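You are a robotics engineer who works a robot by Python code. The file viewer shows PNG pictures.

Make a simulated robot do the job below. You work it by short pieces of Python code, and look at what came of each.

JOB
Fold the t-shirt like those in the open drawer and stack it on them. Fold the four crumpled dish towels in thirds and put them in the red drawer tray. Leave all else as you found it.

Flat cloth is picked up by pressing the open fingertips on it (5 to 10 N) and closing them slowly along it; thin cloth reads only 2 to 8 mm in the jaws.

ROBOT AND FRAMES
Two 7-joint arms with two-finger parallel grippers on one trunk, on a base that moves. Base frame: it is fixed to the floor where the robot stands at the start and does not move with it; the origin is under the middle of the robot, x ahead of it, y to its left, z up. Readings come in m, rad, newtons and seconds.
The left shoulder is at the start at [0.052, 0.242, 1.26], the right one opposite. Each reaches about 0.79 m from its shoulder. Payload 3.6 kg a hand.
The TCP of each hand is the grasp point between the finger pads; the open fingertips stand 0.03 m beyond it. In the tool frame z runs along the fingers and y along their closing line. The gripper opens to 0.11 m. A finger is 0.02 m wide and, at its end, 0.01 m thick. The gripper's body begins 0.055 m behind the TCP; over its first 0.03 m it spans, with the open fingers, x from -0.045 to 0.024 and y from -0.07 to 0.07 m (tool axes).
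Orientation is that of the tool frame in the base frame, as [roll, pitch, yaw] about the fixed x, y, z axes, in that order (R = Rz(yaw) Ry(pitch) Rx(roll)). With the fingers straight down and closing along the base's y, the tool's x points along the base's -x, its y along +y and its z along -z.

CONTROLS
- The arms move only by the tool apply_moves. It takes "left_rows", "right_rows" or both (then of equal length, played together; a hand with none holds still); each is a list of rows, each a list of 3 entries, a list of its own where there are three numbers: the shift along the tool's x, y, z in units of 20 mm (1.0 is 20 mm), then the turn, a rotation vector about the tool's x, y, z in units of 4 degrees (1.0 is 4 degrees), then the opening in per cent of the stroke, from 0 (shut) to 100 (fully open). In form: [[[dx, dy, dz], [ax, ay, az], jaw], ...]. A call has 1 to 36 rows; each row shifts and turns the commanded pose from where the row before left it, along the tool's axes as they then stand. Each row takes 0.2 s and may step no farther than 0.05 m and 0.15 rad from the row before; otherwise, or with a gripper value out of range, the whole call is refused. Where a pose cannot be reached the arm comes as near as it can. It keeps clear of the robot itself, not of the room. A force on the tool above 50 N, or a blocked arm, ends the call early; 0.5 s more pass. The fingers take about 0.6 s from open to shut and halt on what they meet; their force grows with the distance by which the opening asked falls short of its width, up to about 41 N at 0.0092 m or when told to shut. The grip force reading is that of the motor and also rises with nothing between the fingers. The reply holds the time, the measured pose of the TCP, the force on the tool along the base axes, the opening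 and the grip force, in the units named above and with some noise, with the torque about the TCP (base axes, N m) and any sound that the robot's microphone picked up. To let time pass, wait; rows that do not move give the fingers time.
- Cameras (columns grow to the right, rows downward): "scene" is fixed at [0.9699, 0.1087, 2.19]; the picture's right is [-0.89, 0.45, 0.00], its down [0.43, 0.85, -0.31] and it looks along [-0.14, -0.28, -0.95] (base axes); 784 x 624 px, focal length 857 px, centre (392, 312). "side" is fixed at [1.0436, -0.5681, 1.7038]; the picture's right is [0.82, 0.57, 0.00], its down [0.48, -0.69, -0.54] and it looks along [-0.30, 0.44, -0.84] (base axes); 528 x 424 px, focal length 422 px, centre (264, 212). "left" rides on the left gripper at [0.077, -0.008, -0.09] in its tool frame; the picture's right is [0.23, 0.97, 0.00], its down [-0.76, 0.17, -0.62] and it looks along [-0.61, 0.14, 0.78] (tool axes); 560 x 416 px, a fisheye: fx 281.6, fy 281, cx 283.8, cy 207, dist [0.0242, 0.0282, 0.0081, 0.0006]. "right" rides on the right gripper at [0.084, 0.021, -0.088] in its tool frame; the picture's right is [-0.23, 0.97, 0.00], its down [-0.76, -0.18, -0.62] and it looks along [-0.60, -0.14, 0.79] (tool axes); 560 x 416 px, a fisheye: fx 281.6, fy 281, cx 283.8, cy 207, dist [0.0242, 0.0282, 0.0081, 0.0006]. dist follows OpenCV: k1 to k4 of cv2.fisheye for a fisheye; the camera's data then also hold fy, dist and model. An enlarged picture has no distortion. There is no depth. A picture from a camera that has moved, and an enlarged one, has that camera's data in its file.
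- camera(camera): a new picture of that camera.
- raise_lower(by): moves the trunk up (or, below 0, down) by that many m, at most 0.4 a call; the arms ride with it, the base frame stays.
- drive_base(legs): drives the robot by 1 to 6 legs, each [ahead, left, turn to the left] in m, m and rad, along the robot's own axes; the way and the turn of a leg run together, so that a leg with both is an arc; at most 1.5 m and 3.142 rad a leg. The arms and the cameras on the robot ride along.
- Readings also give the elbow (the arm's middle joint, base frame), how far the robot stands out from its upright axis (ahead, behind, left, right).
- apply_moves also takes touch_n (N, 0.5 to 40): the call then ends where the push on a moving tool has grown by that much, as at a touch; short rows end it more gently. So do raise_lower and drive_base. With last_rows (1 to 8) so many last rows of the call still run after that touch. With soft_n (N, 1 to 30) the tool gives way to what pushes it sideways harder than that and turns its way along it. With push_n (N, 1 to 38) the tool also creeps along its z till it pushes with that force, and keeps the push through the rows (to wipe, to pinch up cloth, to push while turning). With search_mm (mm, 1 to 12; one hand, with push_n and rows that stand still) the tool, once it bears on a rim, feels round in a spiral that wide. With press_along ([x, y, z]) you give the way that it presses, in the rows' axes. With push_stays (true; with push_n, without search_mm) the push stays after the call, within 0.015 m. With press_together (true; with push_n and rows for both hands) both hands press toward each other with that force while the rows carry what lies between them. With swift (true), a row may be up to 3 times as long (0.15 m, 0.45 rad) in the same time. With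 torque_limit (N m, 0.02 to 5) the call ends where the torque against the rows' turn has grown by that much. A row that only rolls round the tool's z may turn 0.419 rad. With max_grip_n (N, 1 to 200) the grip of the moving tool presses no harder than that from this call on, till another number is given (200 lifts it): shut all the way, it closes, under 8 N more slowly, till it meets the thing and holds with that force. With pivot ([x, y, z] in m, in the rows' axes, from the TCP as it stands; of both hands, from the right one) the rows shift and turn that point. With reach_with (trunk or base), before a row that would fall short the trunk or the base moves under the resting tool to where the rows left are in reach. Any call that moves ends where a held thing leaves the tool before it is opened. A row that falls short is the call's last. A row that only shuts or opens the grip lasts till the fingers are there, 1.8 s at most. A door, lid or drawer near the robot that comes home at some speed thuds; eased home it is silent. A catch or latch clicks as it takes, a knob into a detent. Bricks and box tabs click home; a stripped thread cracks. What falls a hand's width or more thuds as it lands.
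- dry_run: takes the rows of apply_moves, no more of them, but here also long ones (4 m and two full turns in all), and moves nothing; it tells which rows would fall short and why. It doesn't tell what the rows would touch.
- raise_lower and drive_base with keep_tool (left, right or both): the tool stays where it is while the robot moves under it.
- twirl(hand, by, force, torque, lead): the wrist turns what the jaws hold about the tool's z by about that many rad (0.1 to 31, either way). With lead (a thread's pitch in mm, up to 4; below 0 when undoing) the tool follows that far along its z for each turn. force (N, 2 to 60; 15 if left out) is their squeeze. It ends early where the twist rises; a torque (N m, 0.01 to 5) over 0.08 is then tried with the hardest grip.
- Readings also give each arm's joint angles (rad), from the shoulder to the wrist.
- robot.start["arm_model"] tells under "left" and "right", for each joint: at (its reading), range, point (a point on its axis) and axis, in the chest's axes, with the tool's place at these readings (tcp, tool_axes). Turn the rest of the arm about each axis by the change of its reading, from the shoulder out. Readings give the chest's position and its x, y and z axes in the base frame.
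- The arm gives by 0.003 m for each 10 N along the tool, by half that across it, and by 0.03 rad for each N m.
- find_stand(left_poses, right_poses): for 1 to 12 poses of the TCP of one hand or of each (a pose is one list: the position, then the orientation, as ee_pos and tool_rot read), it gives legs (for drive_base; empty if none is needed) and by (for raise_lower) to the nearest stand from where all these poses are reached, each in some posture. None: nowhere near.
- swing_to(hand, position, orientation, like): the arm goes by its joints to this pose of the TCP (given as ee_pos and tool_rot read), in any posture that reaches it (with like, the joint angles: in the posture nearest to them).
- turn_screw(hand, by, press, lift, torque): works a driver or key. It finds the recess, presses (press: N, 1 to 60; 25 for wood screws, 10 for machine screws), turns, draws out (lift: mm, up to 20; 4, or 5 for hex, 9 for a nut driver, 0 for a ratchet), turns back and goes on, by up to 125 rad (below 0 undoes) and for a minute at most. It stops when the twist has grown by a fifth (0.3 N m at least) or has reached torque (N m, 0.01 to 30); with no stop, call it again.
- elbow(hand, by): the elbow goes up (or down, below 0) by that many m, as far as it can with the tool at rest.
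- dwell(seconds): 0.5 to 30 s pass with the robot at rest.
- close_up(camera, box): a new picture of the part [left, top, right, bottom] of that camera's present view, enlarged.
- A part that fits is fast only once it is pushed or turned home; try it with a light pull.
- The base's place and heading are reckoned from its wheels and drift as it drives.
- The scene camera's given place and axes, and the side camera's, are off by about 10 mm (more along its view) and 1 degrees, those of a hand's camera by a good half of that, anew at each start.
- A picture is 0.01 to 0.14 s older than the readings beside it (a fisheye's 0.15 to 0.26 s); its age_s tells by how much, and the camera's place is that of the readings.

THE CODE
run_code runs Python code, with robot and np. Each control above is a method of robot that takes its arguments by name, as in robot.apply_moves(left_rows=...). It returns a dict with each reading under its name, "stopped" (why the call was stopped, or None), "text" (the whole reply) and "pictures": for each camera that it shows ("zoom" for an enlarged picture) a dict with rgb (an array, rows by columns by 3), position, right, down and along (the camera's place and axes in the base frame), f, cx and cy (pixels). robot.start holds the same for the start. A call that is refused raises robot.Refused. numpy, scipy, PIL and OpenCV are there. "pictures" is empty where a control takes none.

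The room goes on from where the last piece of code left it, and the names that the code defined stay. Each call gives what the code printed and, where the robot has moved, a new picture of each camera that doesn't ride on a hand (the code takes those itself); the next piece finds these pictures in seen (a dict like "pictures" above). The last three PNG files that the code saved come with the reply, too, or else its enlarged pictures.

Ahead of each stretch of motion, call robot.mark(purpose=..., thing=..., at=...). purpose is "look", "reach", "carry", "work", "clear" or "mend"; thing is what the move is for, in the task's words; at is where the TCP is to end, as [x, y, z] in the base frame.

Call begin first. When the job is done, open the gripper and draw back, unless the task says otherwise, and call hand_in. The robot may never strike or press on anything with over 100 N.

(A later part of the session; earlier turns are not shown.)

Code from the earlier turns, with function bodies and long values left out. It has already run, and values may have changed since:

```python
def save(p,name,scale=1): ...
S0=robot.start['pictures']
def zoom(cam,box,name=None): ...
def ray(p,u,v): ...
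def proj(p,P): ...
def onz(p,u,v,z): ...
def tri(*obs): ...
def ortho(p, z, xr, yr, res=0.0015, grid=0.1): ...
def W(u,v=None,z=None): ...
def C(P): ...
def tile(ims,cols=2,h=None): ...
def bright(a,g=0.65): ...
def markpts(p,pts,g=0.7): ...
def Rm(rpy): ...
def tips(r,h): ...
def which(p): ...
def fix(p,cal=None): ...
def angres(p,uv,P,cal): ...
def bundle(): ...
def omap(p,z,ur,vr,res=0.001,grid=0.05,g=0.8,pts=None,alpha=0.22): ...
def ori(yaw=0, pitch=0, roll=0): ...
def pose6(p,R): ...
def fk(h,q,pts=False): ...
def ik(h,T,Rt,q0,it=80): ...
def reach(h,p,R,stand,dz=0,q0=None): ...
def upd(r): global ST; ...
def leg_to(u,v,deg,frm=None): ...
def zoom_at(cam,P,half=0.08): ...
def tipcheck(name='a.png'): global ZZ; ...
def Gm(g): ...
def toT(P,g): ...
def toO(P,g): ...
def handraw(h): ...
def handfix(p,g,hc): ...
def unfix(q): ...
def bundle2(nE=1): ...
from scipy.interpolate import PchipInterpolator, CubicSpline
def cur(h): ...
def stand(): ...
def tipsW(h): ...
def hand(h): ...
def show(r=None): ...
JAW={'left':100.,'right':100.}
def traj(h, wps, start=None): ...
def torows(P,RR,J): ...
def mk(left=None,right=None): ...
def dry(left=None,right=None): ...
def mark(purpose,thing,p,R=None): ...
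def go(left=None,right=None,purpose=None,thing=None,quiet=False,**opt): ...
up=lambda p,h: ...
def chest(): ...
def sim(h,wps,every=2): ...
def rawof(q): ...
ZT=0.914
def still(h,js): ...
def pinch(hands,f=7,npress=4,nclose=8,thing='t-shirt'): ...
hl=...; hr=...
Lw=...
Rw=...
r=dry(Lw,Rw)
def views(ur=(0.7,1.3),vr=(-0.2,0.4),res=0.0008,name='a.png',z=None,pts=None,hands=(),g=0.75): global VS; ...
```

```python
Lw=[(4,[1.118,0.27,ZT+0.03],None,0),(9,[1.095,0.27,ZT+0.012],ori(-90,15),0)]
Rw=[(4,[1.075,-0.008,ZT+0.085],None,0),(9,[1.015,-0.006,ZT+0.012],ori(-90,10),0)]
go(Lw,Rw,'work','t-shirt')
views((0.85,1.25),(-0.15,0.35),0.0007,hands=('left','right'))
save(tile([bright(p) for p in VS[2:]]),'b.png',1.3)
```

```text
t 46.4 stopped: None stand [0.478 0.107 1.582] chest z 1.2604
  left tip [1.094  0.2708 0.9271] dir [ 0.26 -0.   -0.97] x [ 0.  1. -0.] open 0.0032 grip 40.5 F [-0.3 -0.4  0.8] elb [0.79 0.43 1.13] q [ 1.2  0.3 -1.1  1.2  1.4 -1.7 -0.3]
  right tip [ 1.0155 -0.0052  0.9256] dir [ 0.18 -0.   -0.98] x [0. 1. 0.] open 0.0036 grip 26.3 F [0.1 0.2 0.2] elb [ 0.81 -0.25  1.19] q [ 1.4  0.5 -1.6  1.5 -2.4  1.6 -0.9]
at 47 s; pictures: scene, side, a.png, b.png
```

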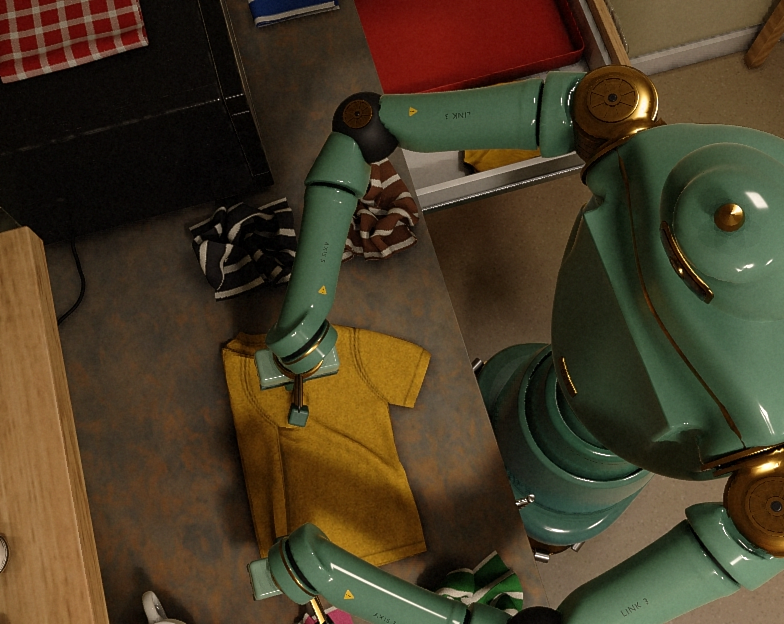

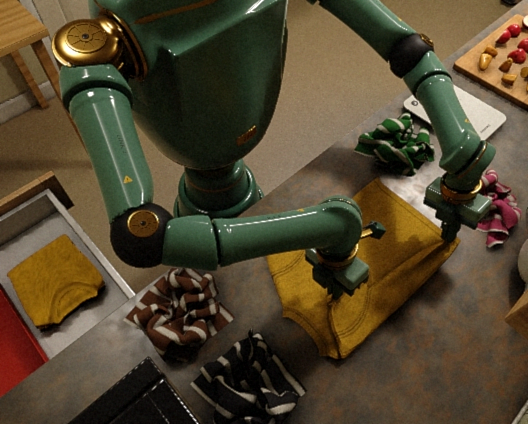

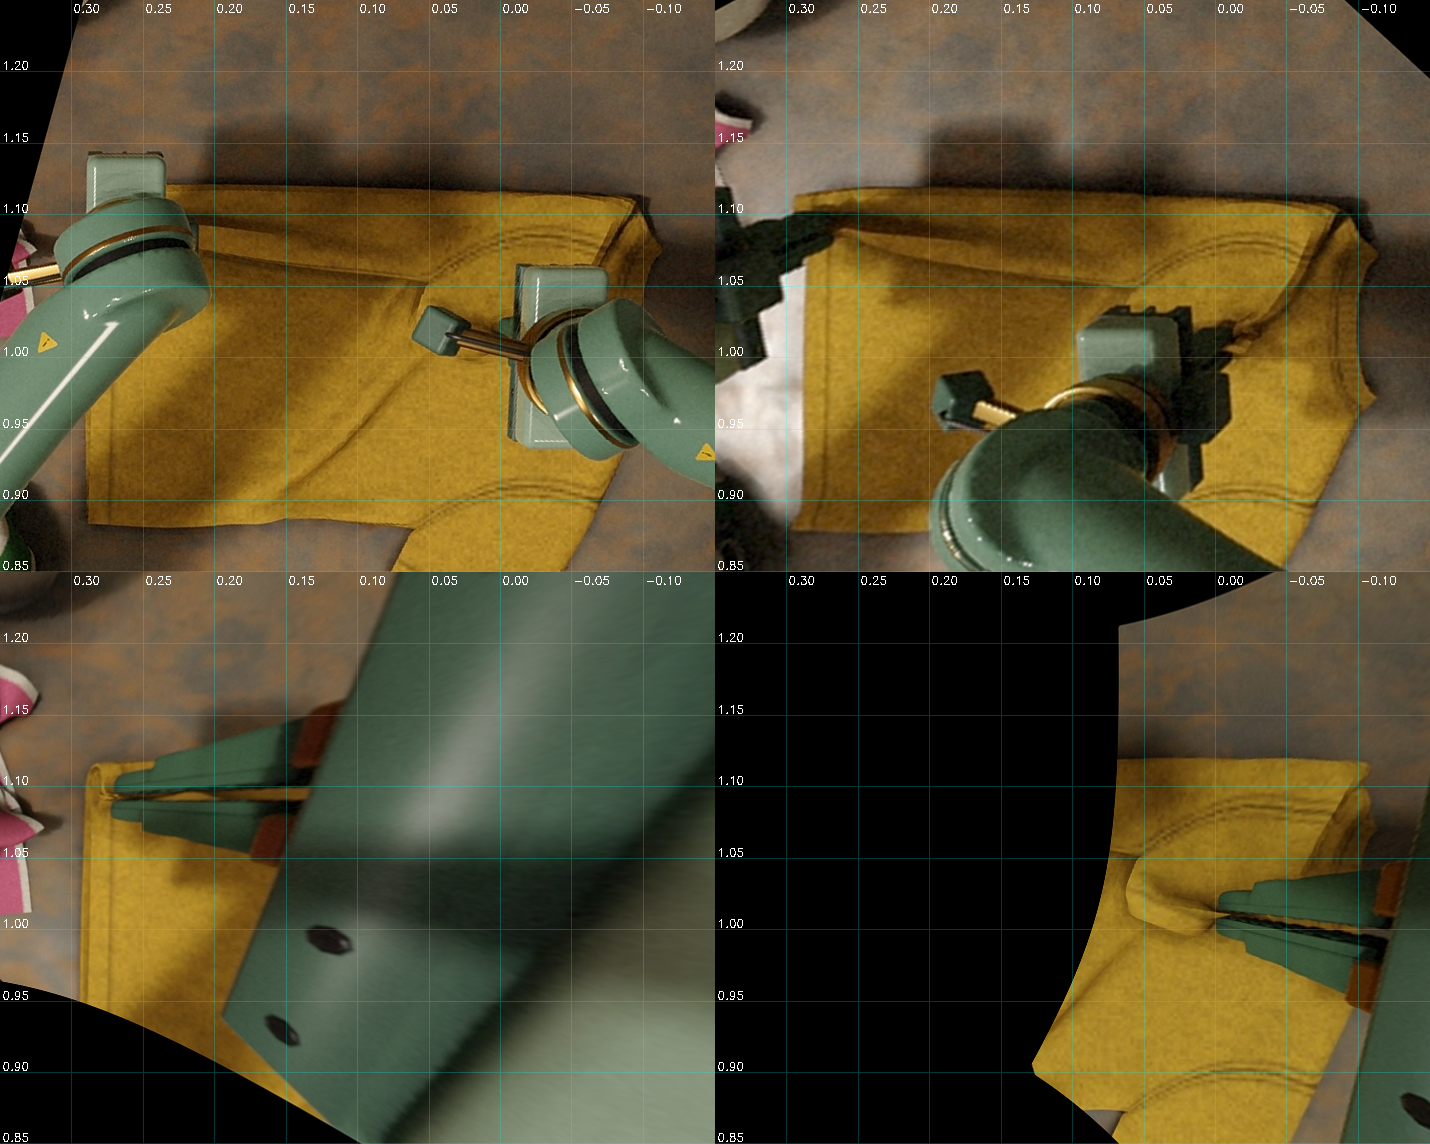

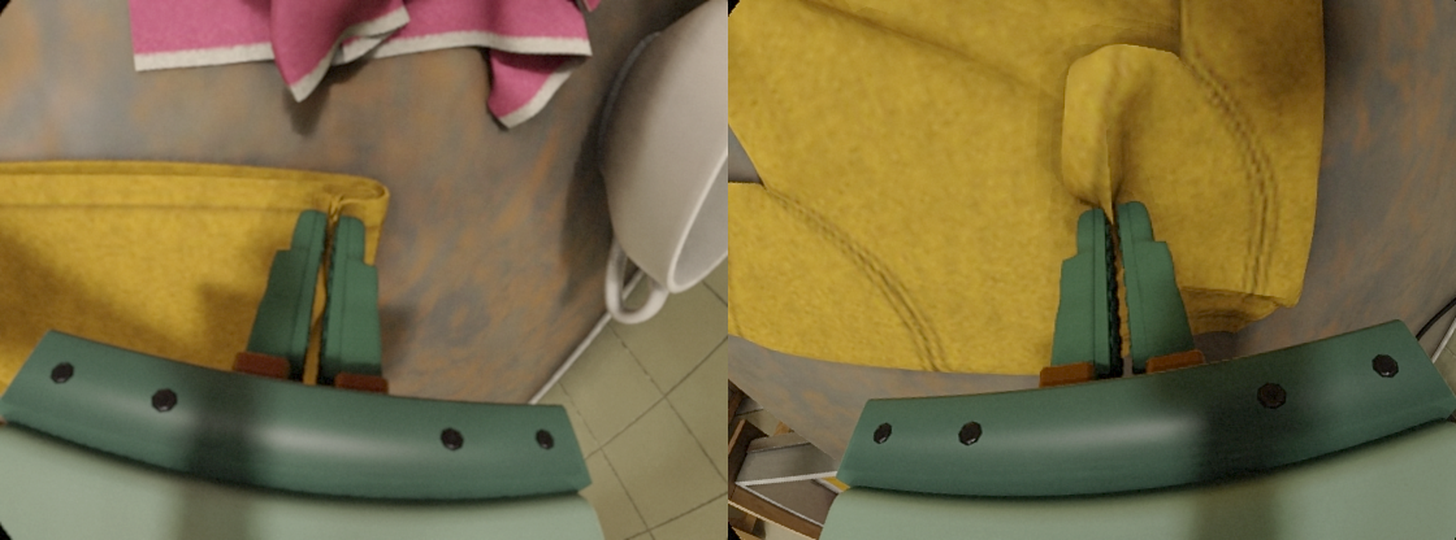

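```python
gL=np.array([0.911,0.274,ZT]); gR=np.array([0.826,0.008,ZT])
Lw=[(4,[1.07,0.27,ZT+0.013],None,0.045),(7,[1.04,0.271,ZT+0.05],ori(-90,10),0.045),(14,up(gL,0.02),ori(-90),0.03)]
Rw=[(4,[0.99,-0.006,ZT+0.013],None,0.045),(7,[0.96,-0.003,ZT+0.05],ori(-90,5),0.045),(14,up(gR,0.02),ori(-90),0.03)]
go(Lw,Rw,'reach','t-shirt')
views((0.73,1.2),(-0.15,0.35),0.0007,hands=('left','right'),pts=[C(t) for t in tipsW('left')+tipsW('right')])
```

```text
t 49.9 stopped: None stand [0.478 0.107 1.582] chest z 1.2605
  left tip [0.9108 0.2742 0.9339] dir [-0. -0. -1.] x [-0.  1. -0.] open 0.0304 grip 0.2 F [-0.1 -0.2  0.8] elb [0.75 0.52 1.13] q [ 1.1  0.6 -1.2  1.9  1.9 -2.1  0.2]
  right tip [0.8255 0.0075 0.9342] dir [ 0. -0. -1.] x [-0.  1. -0.] open 0.0296 grip 0.0 F [-0.1  0.4 -0.1] elb [ 0.79 -0.28  1.18] q [ 1.4  0.6 -1.6  2.2 -2.5  1.8 -0.6]
at 50 s; pictures: scene, side, a.png
```

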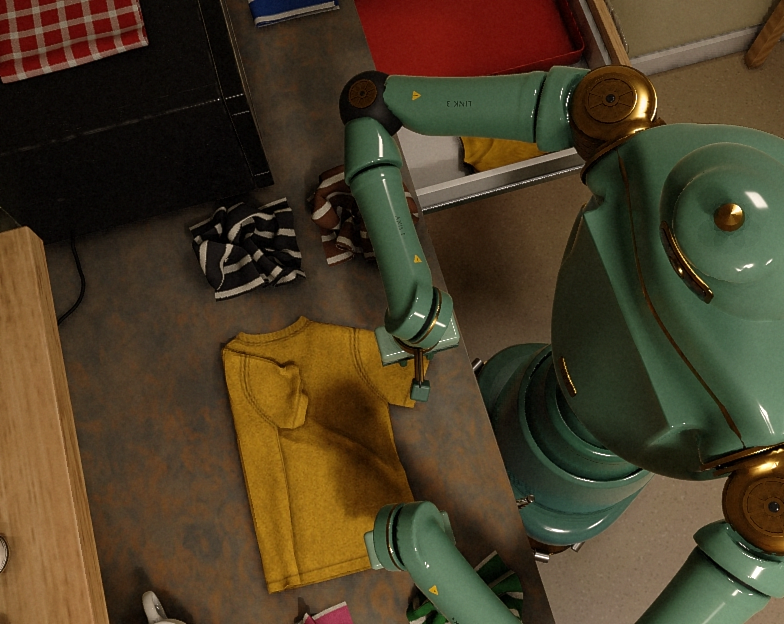

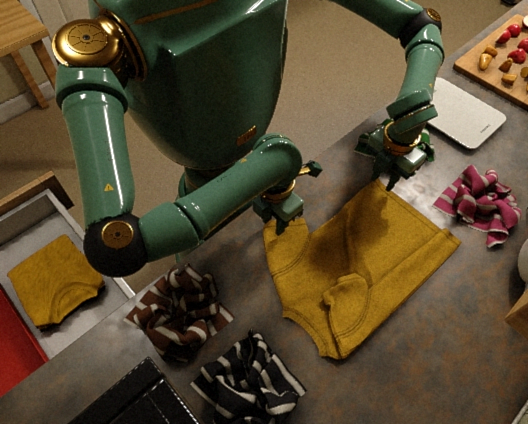

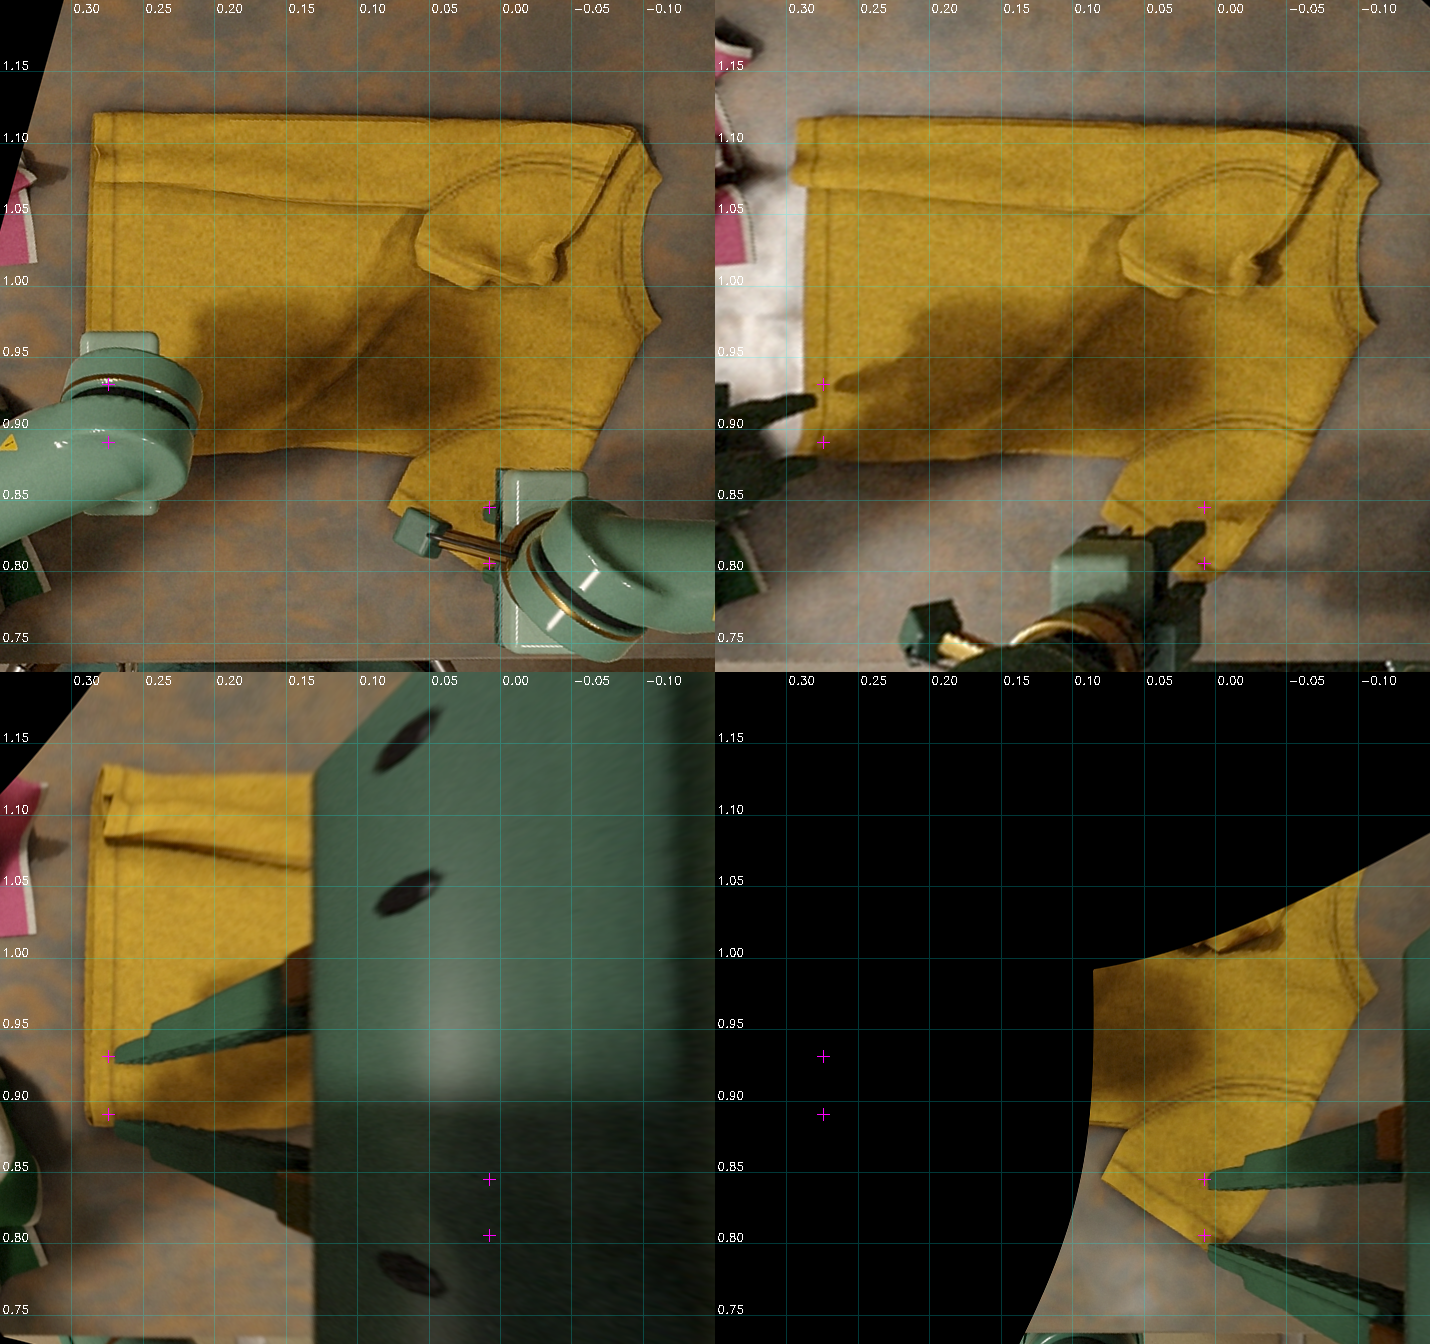

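```python
a=zoom_at('scene',W(1.02,0.0,ZT),0.1); b=zoom_at('side',W(1.02,0.0,ZT),0.08); c=zoom_at('side',W(1.09,0.27,ZT),0.08)
save(tile([bright(a),bright(b),bright(c),bright(VS[2])]),'a.png')
```

```text
at 50 s; pictures: a.png
```

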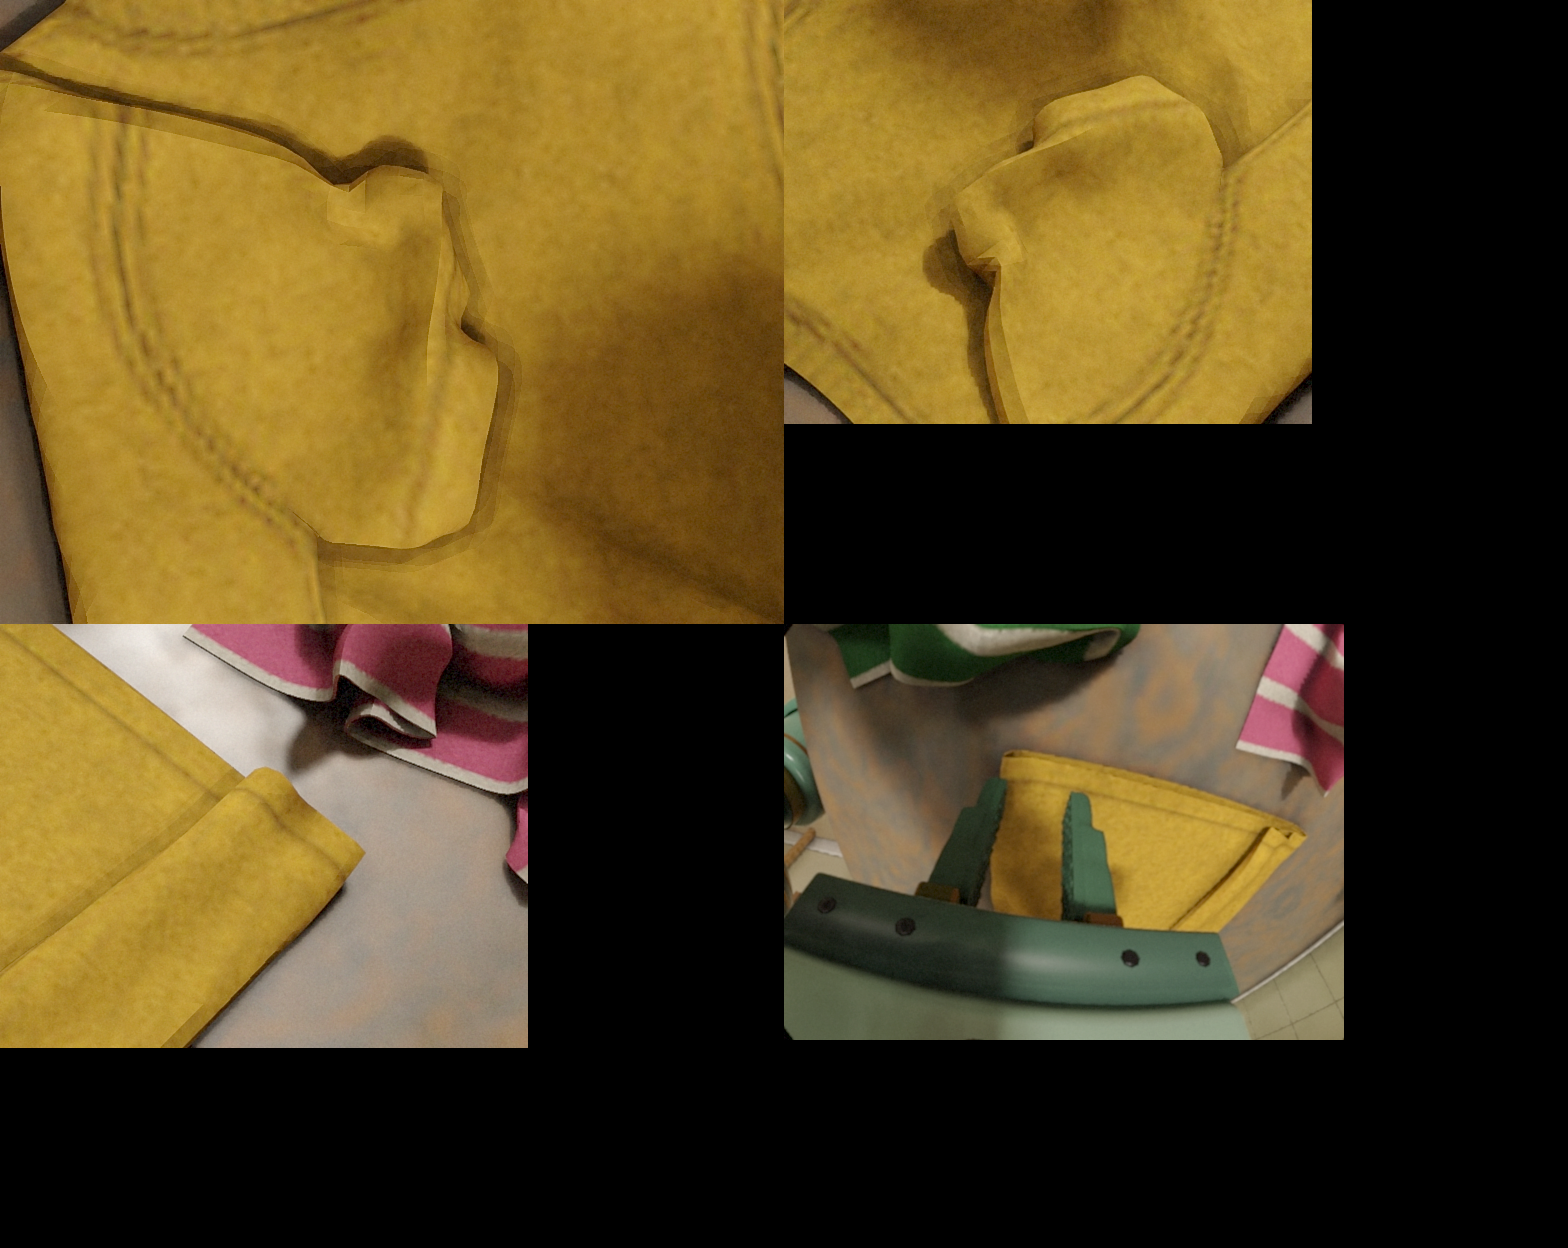

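```python
def pinch(hands,f=7,npress=3,nclose=6,keep=0,thing='t-shirt'):
    mark('work',thing,cur(hands[-1])[0],cur(hands[-1])[1]); kw={}
    for h in hands:
        k=keep[h] if isinstance(keep,dict) else keep
        o=JAW[h]/100*0.11; dy=k*(o-0.003)/2/nclose/0.02
        rows=still(h,[JAW[h]]*npress)
        js=np.linspace(JAW[h],0,nclose+1)[1:]
        rows+=[[[0,float(dy),0],[0,0,0],float(j)] for j in js]+still(h,[0])
        kw[h+'_rows']=rows
    r=upd(robot.apply_moves(**kw,push_n=f))
    for h in hands: JAW[h]=0.
    show(r); return r
go([(3,[0.910,0.274,ZT+0.003],None,None)],[(3,[0.824,0.007,ZT+0.004],None,None)],'reach','t-shirt',quiet=True)
r=pinch(['left','right'],keep=1,npress=4)
hl,hr=hand('left'),hand('right')
save(tile([bright(hl),bright(hr)]),'b.png',1.3)
```

```text
t 53.5 stopped: None stand [0.478 0.107 1.582] chest z 1.2616
  left tip [0.9224 0.2738 0.9124] dir [ 0.  0. -1.] x [-0.  1.  0.] open 0.0024 grip 40.7 F [-2.1  0.   6.8] elb [0.75 0.5  1.12] q [ 1.1  0.6 -1.2  1.8  1.8 -2.1  0.2]
  right tip [0.8362 0.0073 0.9139] dir [-0. -0. -1.] x [-0.  1. -0.] open 0.0016 grip 40.9 F [-2.1  0.5  6.3] elb [ 0.79 -0.28  1.17] q [ 1.3  0.6 -1.7  2.1 -2.5  1.8 -0.6]
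at 54 s; pictures: scene, side, b.png
```

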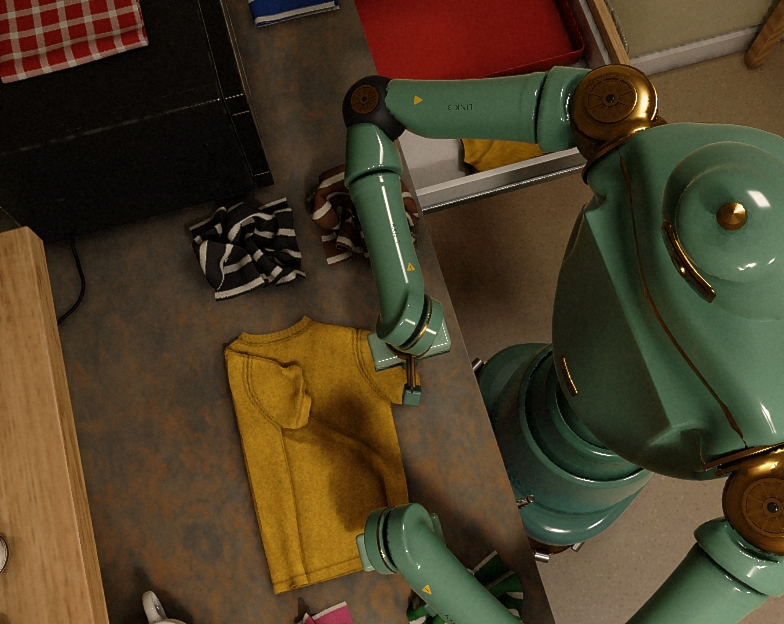

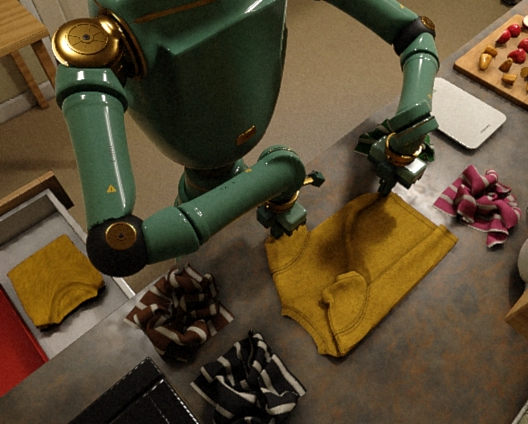

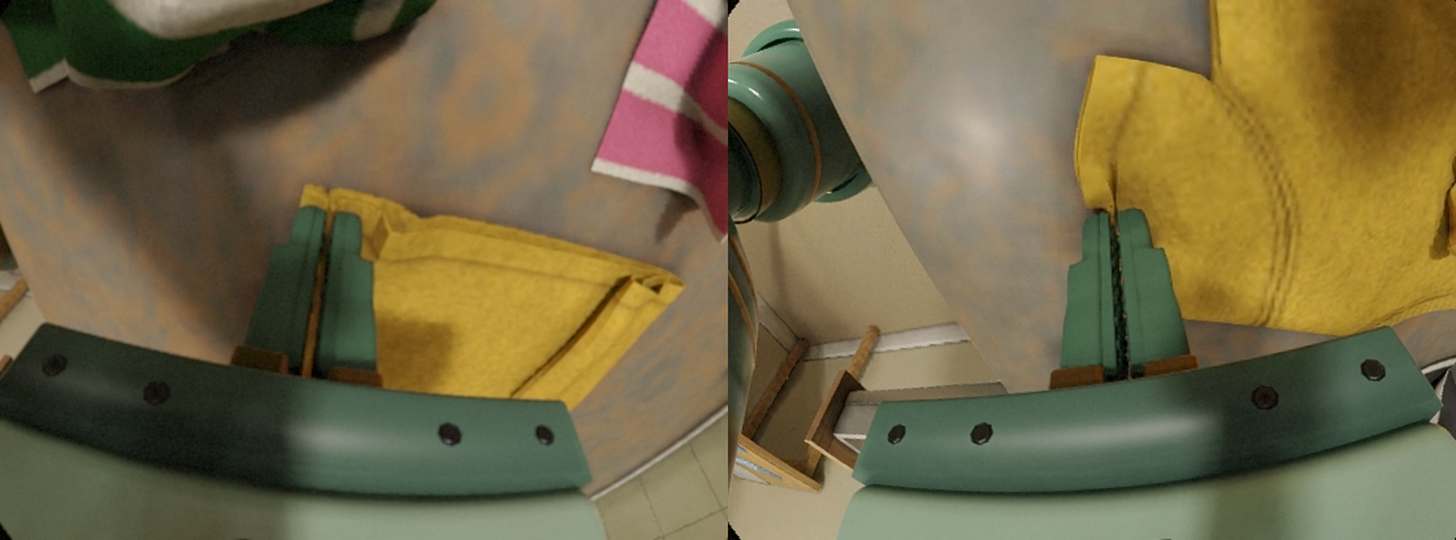

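```python
Lw=[(3,[0.924,0.274,ZT+0.018],None,0),(7,[0.952,0.273,ZT+0.033],ori(-90,-8),0),(13,[0.986,0.272,ZT+0.014],ori(-90,-15),0)]
Rw=[(3,[0.86,0.007,ZT+0.05],None,0),(7,[0.945,0.004,ZT+0.092],None,0),(10,[1.01,0.002,ZT+0.066],None,0),(13,[1.043,0.001,ZT+0.022],ori(-90,2),0)]
r=robot.dry_run(**mk(Lw,Rw));print(r['text'])
go(Lw,Rw,'work','t-shirt')
views((0.8,1.2),(-0.15,0.35),0.0007,hands=('left','right'))
save(tile([bright(p) for p in VS[2:]]),'b.png',1.3)
```

```text
every row is in reach
t 56.7 stopped: None stand [0.478 0.107 1.582] chest z 1.2614
  left tip [0.9867 0.2716 0.9252] dir [-0.26 -0.   -0.97] x [-0.  1.  0.] open 0.0024 grip 41.3 F [-0.1 -0.4  1.2] elb [0.8  0.43 1.15] q [ 1.3  0.3 -1.2  1.1  2.1 -2.2 -0.1]
  right tip [ 1.0447 -0.0002  0.9332] dir [ 0.04 -0.   -1.  ] x [0. 1. 0.] open 0.0016 grip 40.4 F [-0.2  0.5 -0.1] elb [ 0.83 -0.21  1.2 ] q [ 1.5  0.4 -1.6  1.2 -2.2  1.7 -1.2]
at 57 s; pictures: scene, side, a.png, b.png
```

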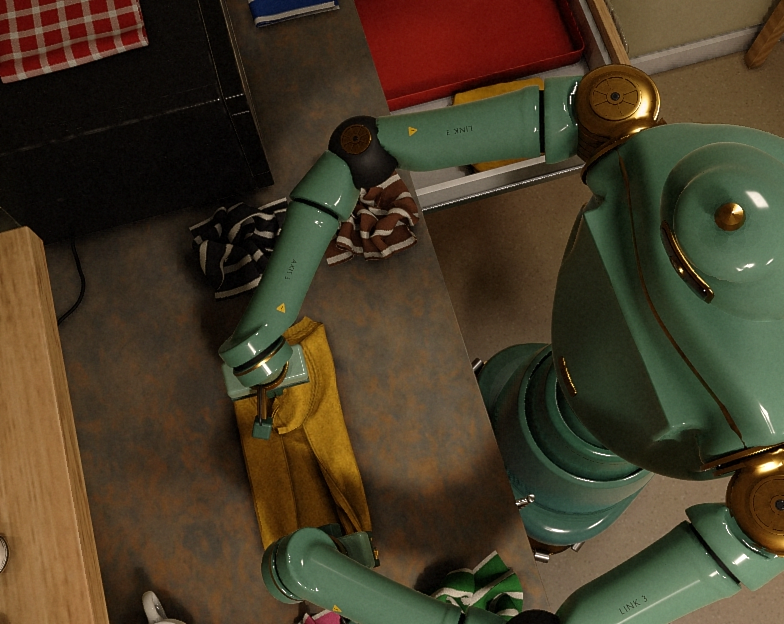

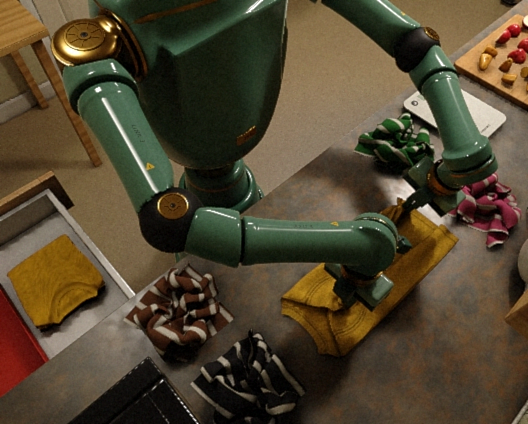

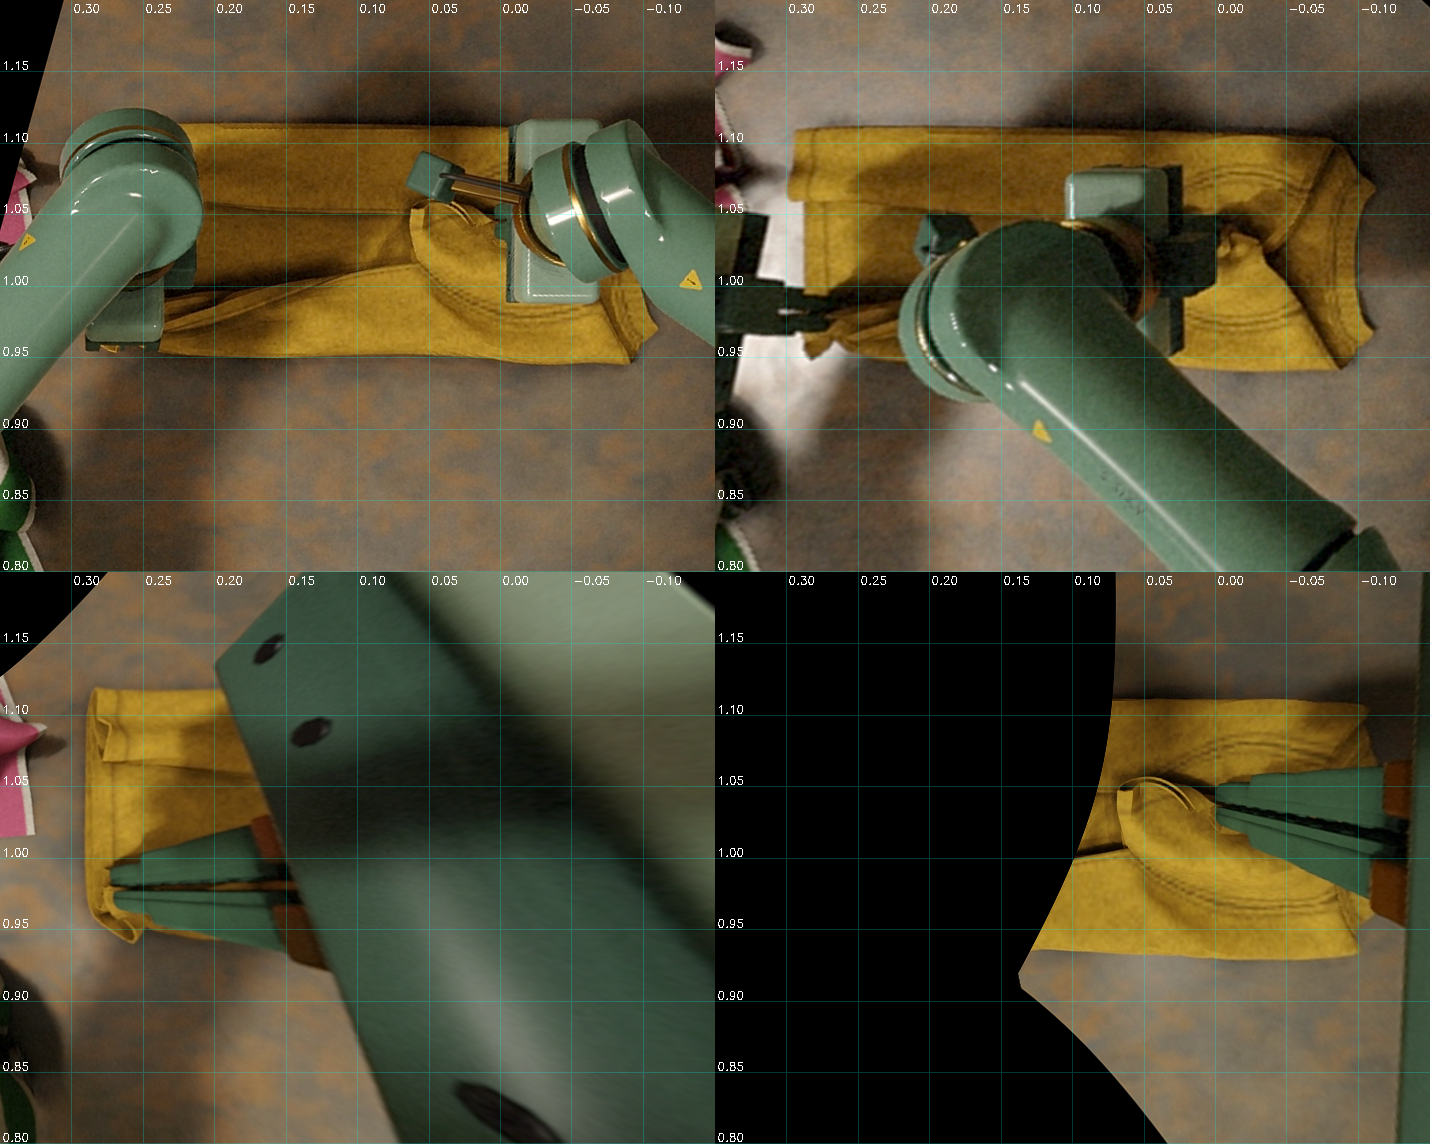

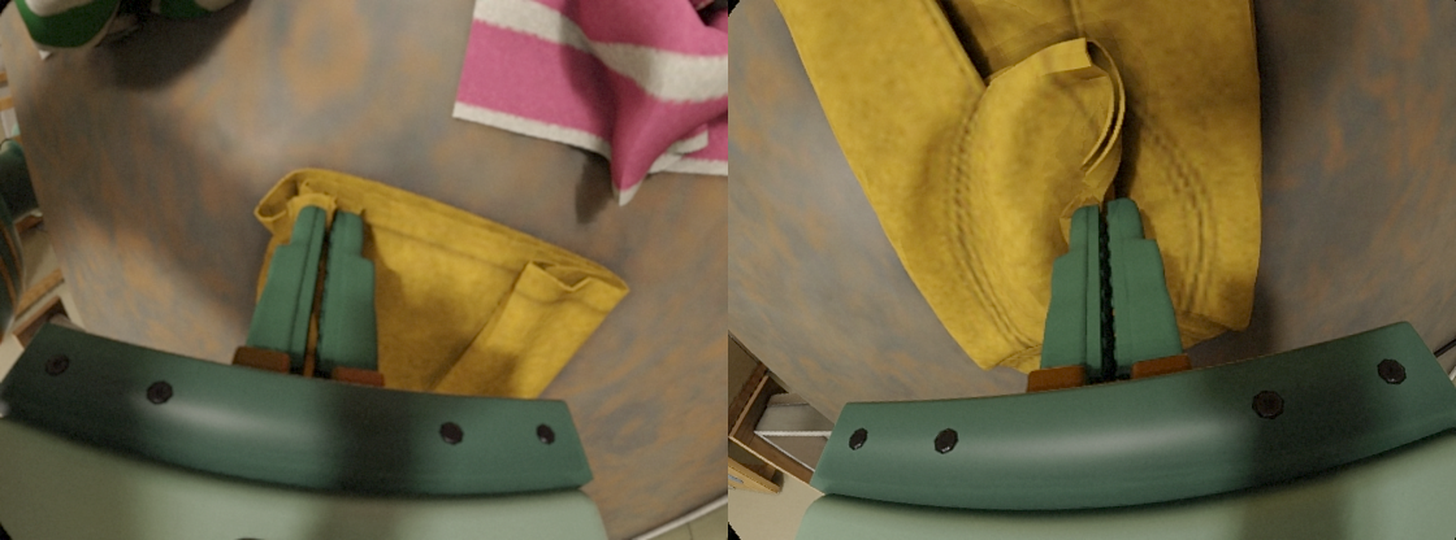

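```python
Lw=[(2,[0.993,0.272,ZT+0.014],None,0.022),(7,[1.035,0.272,ZT+0.014],ori(-90,0),0.03),(10,[1.04,0.272,ZT+0.06],ori(-90,3),0.06)]
Rw=[(2,[1.05,0.001,ZT+0.022],ori(-90,4),0.022),(7,[1.10,0.001,ZT+0.021],ori(-90,16),0.03),(10,[1.08,-0.01,ZT+0.07],ori(-90,12),0.06)]
go(Lw,Rw,'clear','t-shirt')
views((0.8,1.2),(-0.15,0.35),0.0007,hands=('left','right'))
save(tile([bright(p) for p in VS[2:]]),'b.png',1.3)
```

```text
t 59.6 stopped: None stand [0.478 0.107 1.582] chest z 1.2623
  left tip [1.0405 0.2727 0.9731] dir [ 0.05 -0.01 -1.  ] x [-0.    1.   -0.01] open 0.0604 grip 0.1 F [-0.3 -0.2  0.6] elb [0.8  0.45 1.16] q [ 1.3  0.4 -1.2  1.3  1.8 -2.1 -0.1]
  right tip [ 1.079  -0.0101  0.9846] dir [ 0.21 -0.   -0.98] x [ 0.  1. -0.] open 0.0596 grip 0.0 F [-0.   0.2  0. ] elb [ 0.83 -0.23  1.23] q [ 1.6  0.4 -1.6  1.3 -2.3  1.6 -1.1]
at 60 s; pictures: scene, side, a.png, b.png
```

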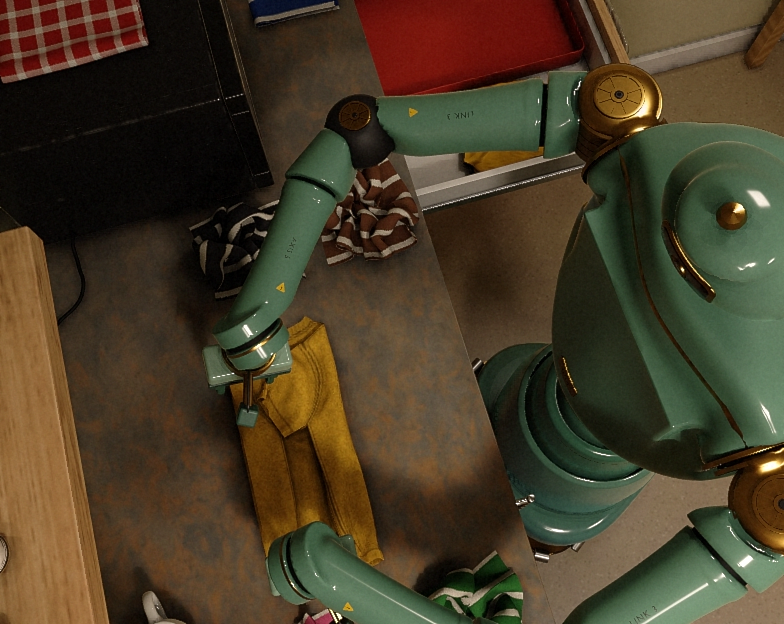

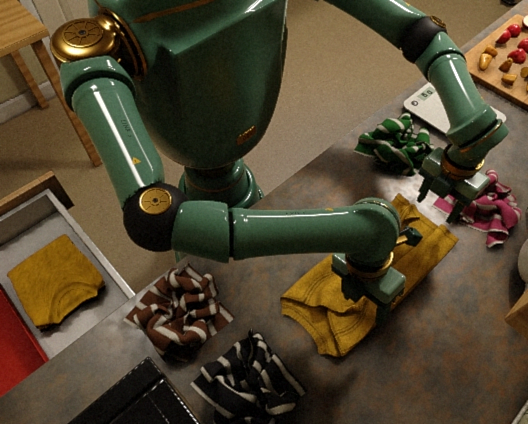

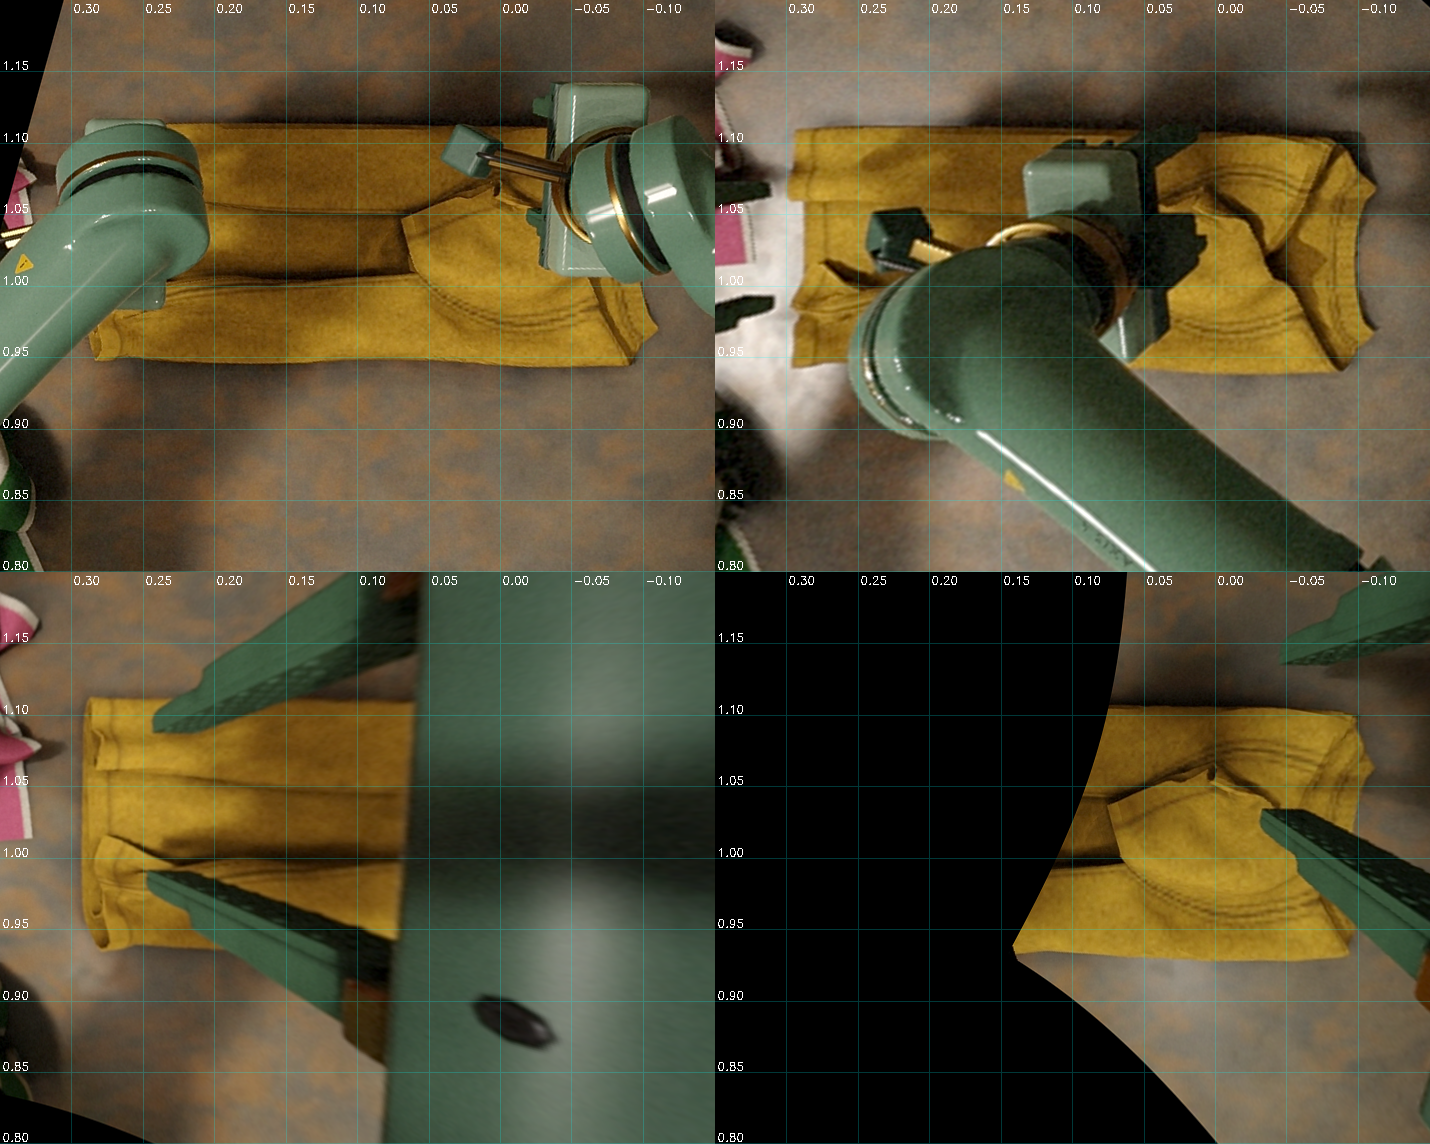

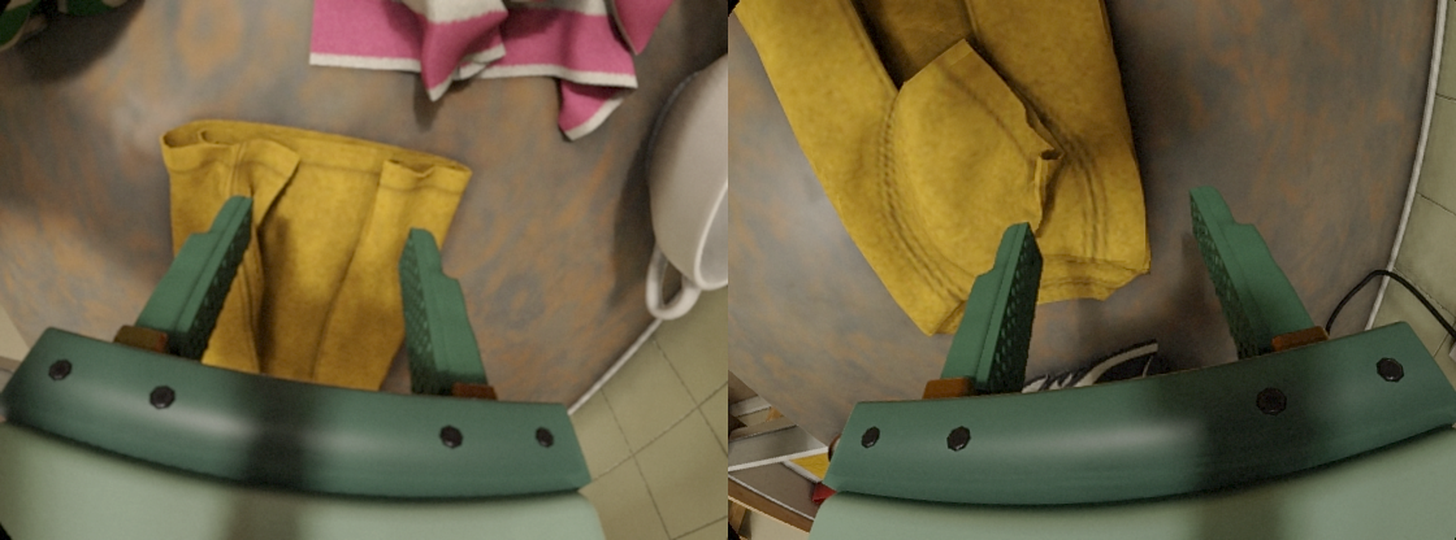

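```python
def longrows(h,poses):
    p0,R0=cur(h);P=np.array([p0]+[np.array(p,float) for p,R in poses]);RR=np.array([R0]+[R for p,R in poses])
    return torows(P,RR,np.full(len(P),30.))
def dryl(L=None,R=None):
    kw={}
    if L: kw['left_rows']=longrows('left',L)
    if R: kw['right_rows']=longrows('right',R)
    t=robot.dry_run(**kw)['text']; print(t.replace('; with reach_with the robot looks for a place from which the rows are in reach','')); return t
for du in (-0.12,-0.15):
  for pl,pr in ((0,15),(-8,10),(0,25)):
    uf,un=1.092+du,0.968+du
    L=[([uf,0.27,ZT+0.08],ori(-135)),([uf,0.262,ZT+0.0],ori(-180,pl)),([uf,0.18,ZT+0.13],ori(-180,pl)),([uf,0.09,ZT+0.16],ori(-180,pl,-8)),([uf,0.0,ZT+0.13],ori(-180,pl+5,-15)),([uf,-0.06,ZT+0.025],ori(-180,pl+5,-20)),([uf,0.05,ZT+0.05],ori(-180,pl))]
    R=[([un,0.05,ZT+0.08],ori(-45)),([un,0.262,ZT+0.0],ori(0,pr)),([un,0.18,ZT+0.13],ori(0,pr)),([un,0.09,ZT+0.16],ori(0,pr)),([un,0.0,ZT+0.13],ori(0,pr)),([un,-0.06,ZT+0.025],ori(0,pr,15)),([un,0.05,ZT+0.05],ori(0,pr))]
    print(du,pl,pr);dryl(L,R)
```

```text
-0.12 0 15
every row is in reach
-0.12 -8 10
every row is in reach
-0.12 0 25
right hand would fall short: row 6, 7 (row 6: joint 5 at its end (1 is at the shoulder); short by 0.005 m and 0.017 rad; another posture of the arm reaches the last pose)
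-0.15 0 15
every row is in reach
-0.15 -8 10
every row is in reach
-0.15 0 25
right hand would fall short: row 4, 5, 6, 7 (row 4: the arm would meet the robot's body; short by 0.039 m and 0.0 rad; another posture of the arm reaches the last pose)
at 60 s; pictures: scene, side
```

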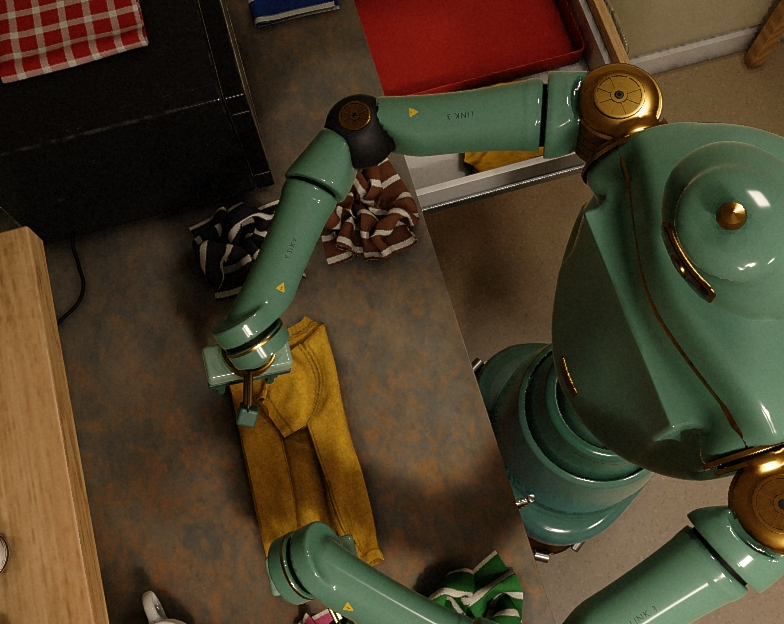

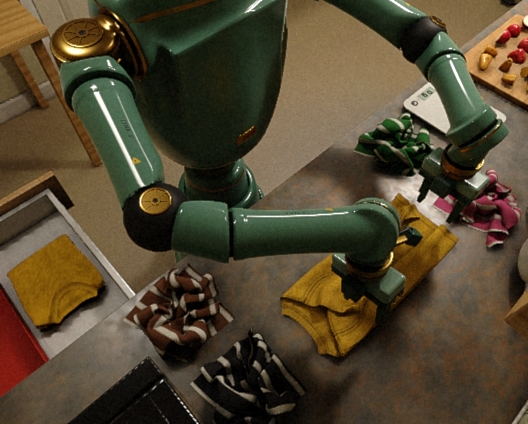

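```python
Lw=[(5,[1.03,0.22,ZT+0.03],ori(-90),0.11),(9,[1.03,0.215,ZT+0.004],None,0.11)]
Rw=[(5,[1.028,-0.03,ZT+0.035],ori(-90),0.11),(9,[1.028,-0.03,ZT+0.005],None,0.11)]
go(Lw,Rw,'reach','t-shirt')
mark('work','t-shirt',[0.893,-0.03,ZT])
sl=np.diff(PchipInterpolator([0,1,9,10],[0,0.007,0.128,0.135])(np.arange(11)))
rows=still('left',[100]*3)+[[[0,float(-d/0.02),0],[0,0,0],100.] for d in sl]
r=upd(robot.apply_moves(left_rows=rows,right_rows=rows,push_n=4)); show(r)
views((0.72,1.12),(-0.15,0.35),0.0007,hands=('left','right'))
```

```text
t 61.8 stopped: None stand [0.478 0.107 1.582] chest z 1.2624
  left tip [1.0293 0.2148 0.9175] dir [ 0.  0. -1.] x [0. 1. 0.] open 0.11 grip 0.1 F [-0.1 -0.1  1.1] elb [0.8  0.4  1.14] q [ 1.2  0.2 -1.2  1.1  1.7 -2.  -0.1]
  right tip [ 1.0279 -0.0295  0.9185] dir [-0. -0. -1.] x [ 0.  1. -0.] open 0.1096 grip 0.0 F [0.1 0.2 0.3] elb [ 0.82 -0.23  1.2 ] q [ 1.5  0.4 -1.6  1.3 -2.2  1.7 -1.2]
t 64.8 stopped: None stand [0.478 0.107 1.582] chest z 1.2624
  left tip [0.8937 0.2153 0.9145] dir [ 0.01  0.01 -1.  ] x [-0.  1.  0.] open 0.11 grip 0.0 F [ 1.1 -0.7  4.4] elb [0.77 0.48 1.12] q [ 1.1  0.5 -1.3  1.8  1.8 -2.   0.4]
  right tip [ 0.8943 -0.0292  0.9163] dir [-0.  0. -1.] x [0. 1. 0.] open 0.1096 grip 0.0 F [1.3 0.8 3.5] elb [ 0.78 -0.3   1.19] q [ 1.4  0.7 -1.7  1.9 -2.4  1.7 -0.8]
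at 65 s; pictures: scene, side, a.png
```

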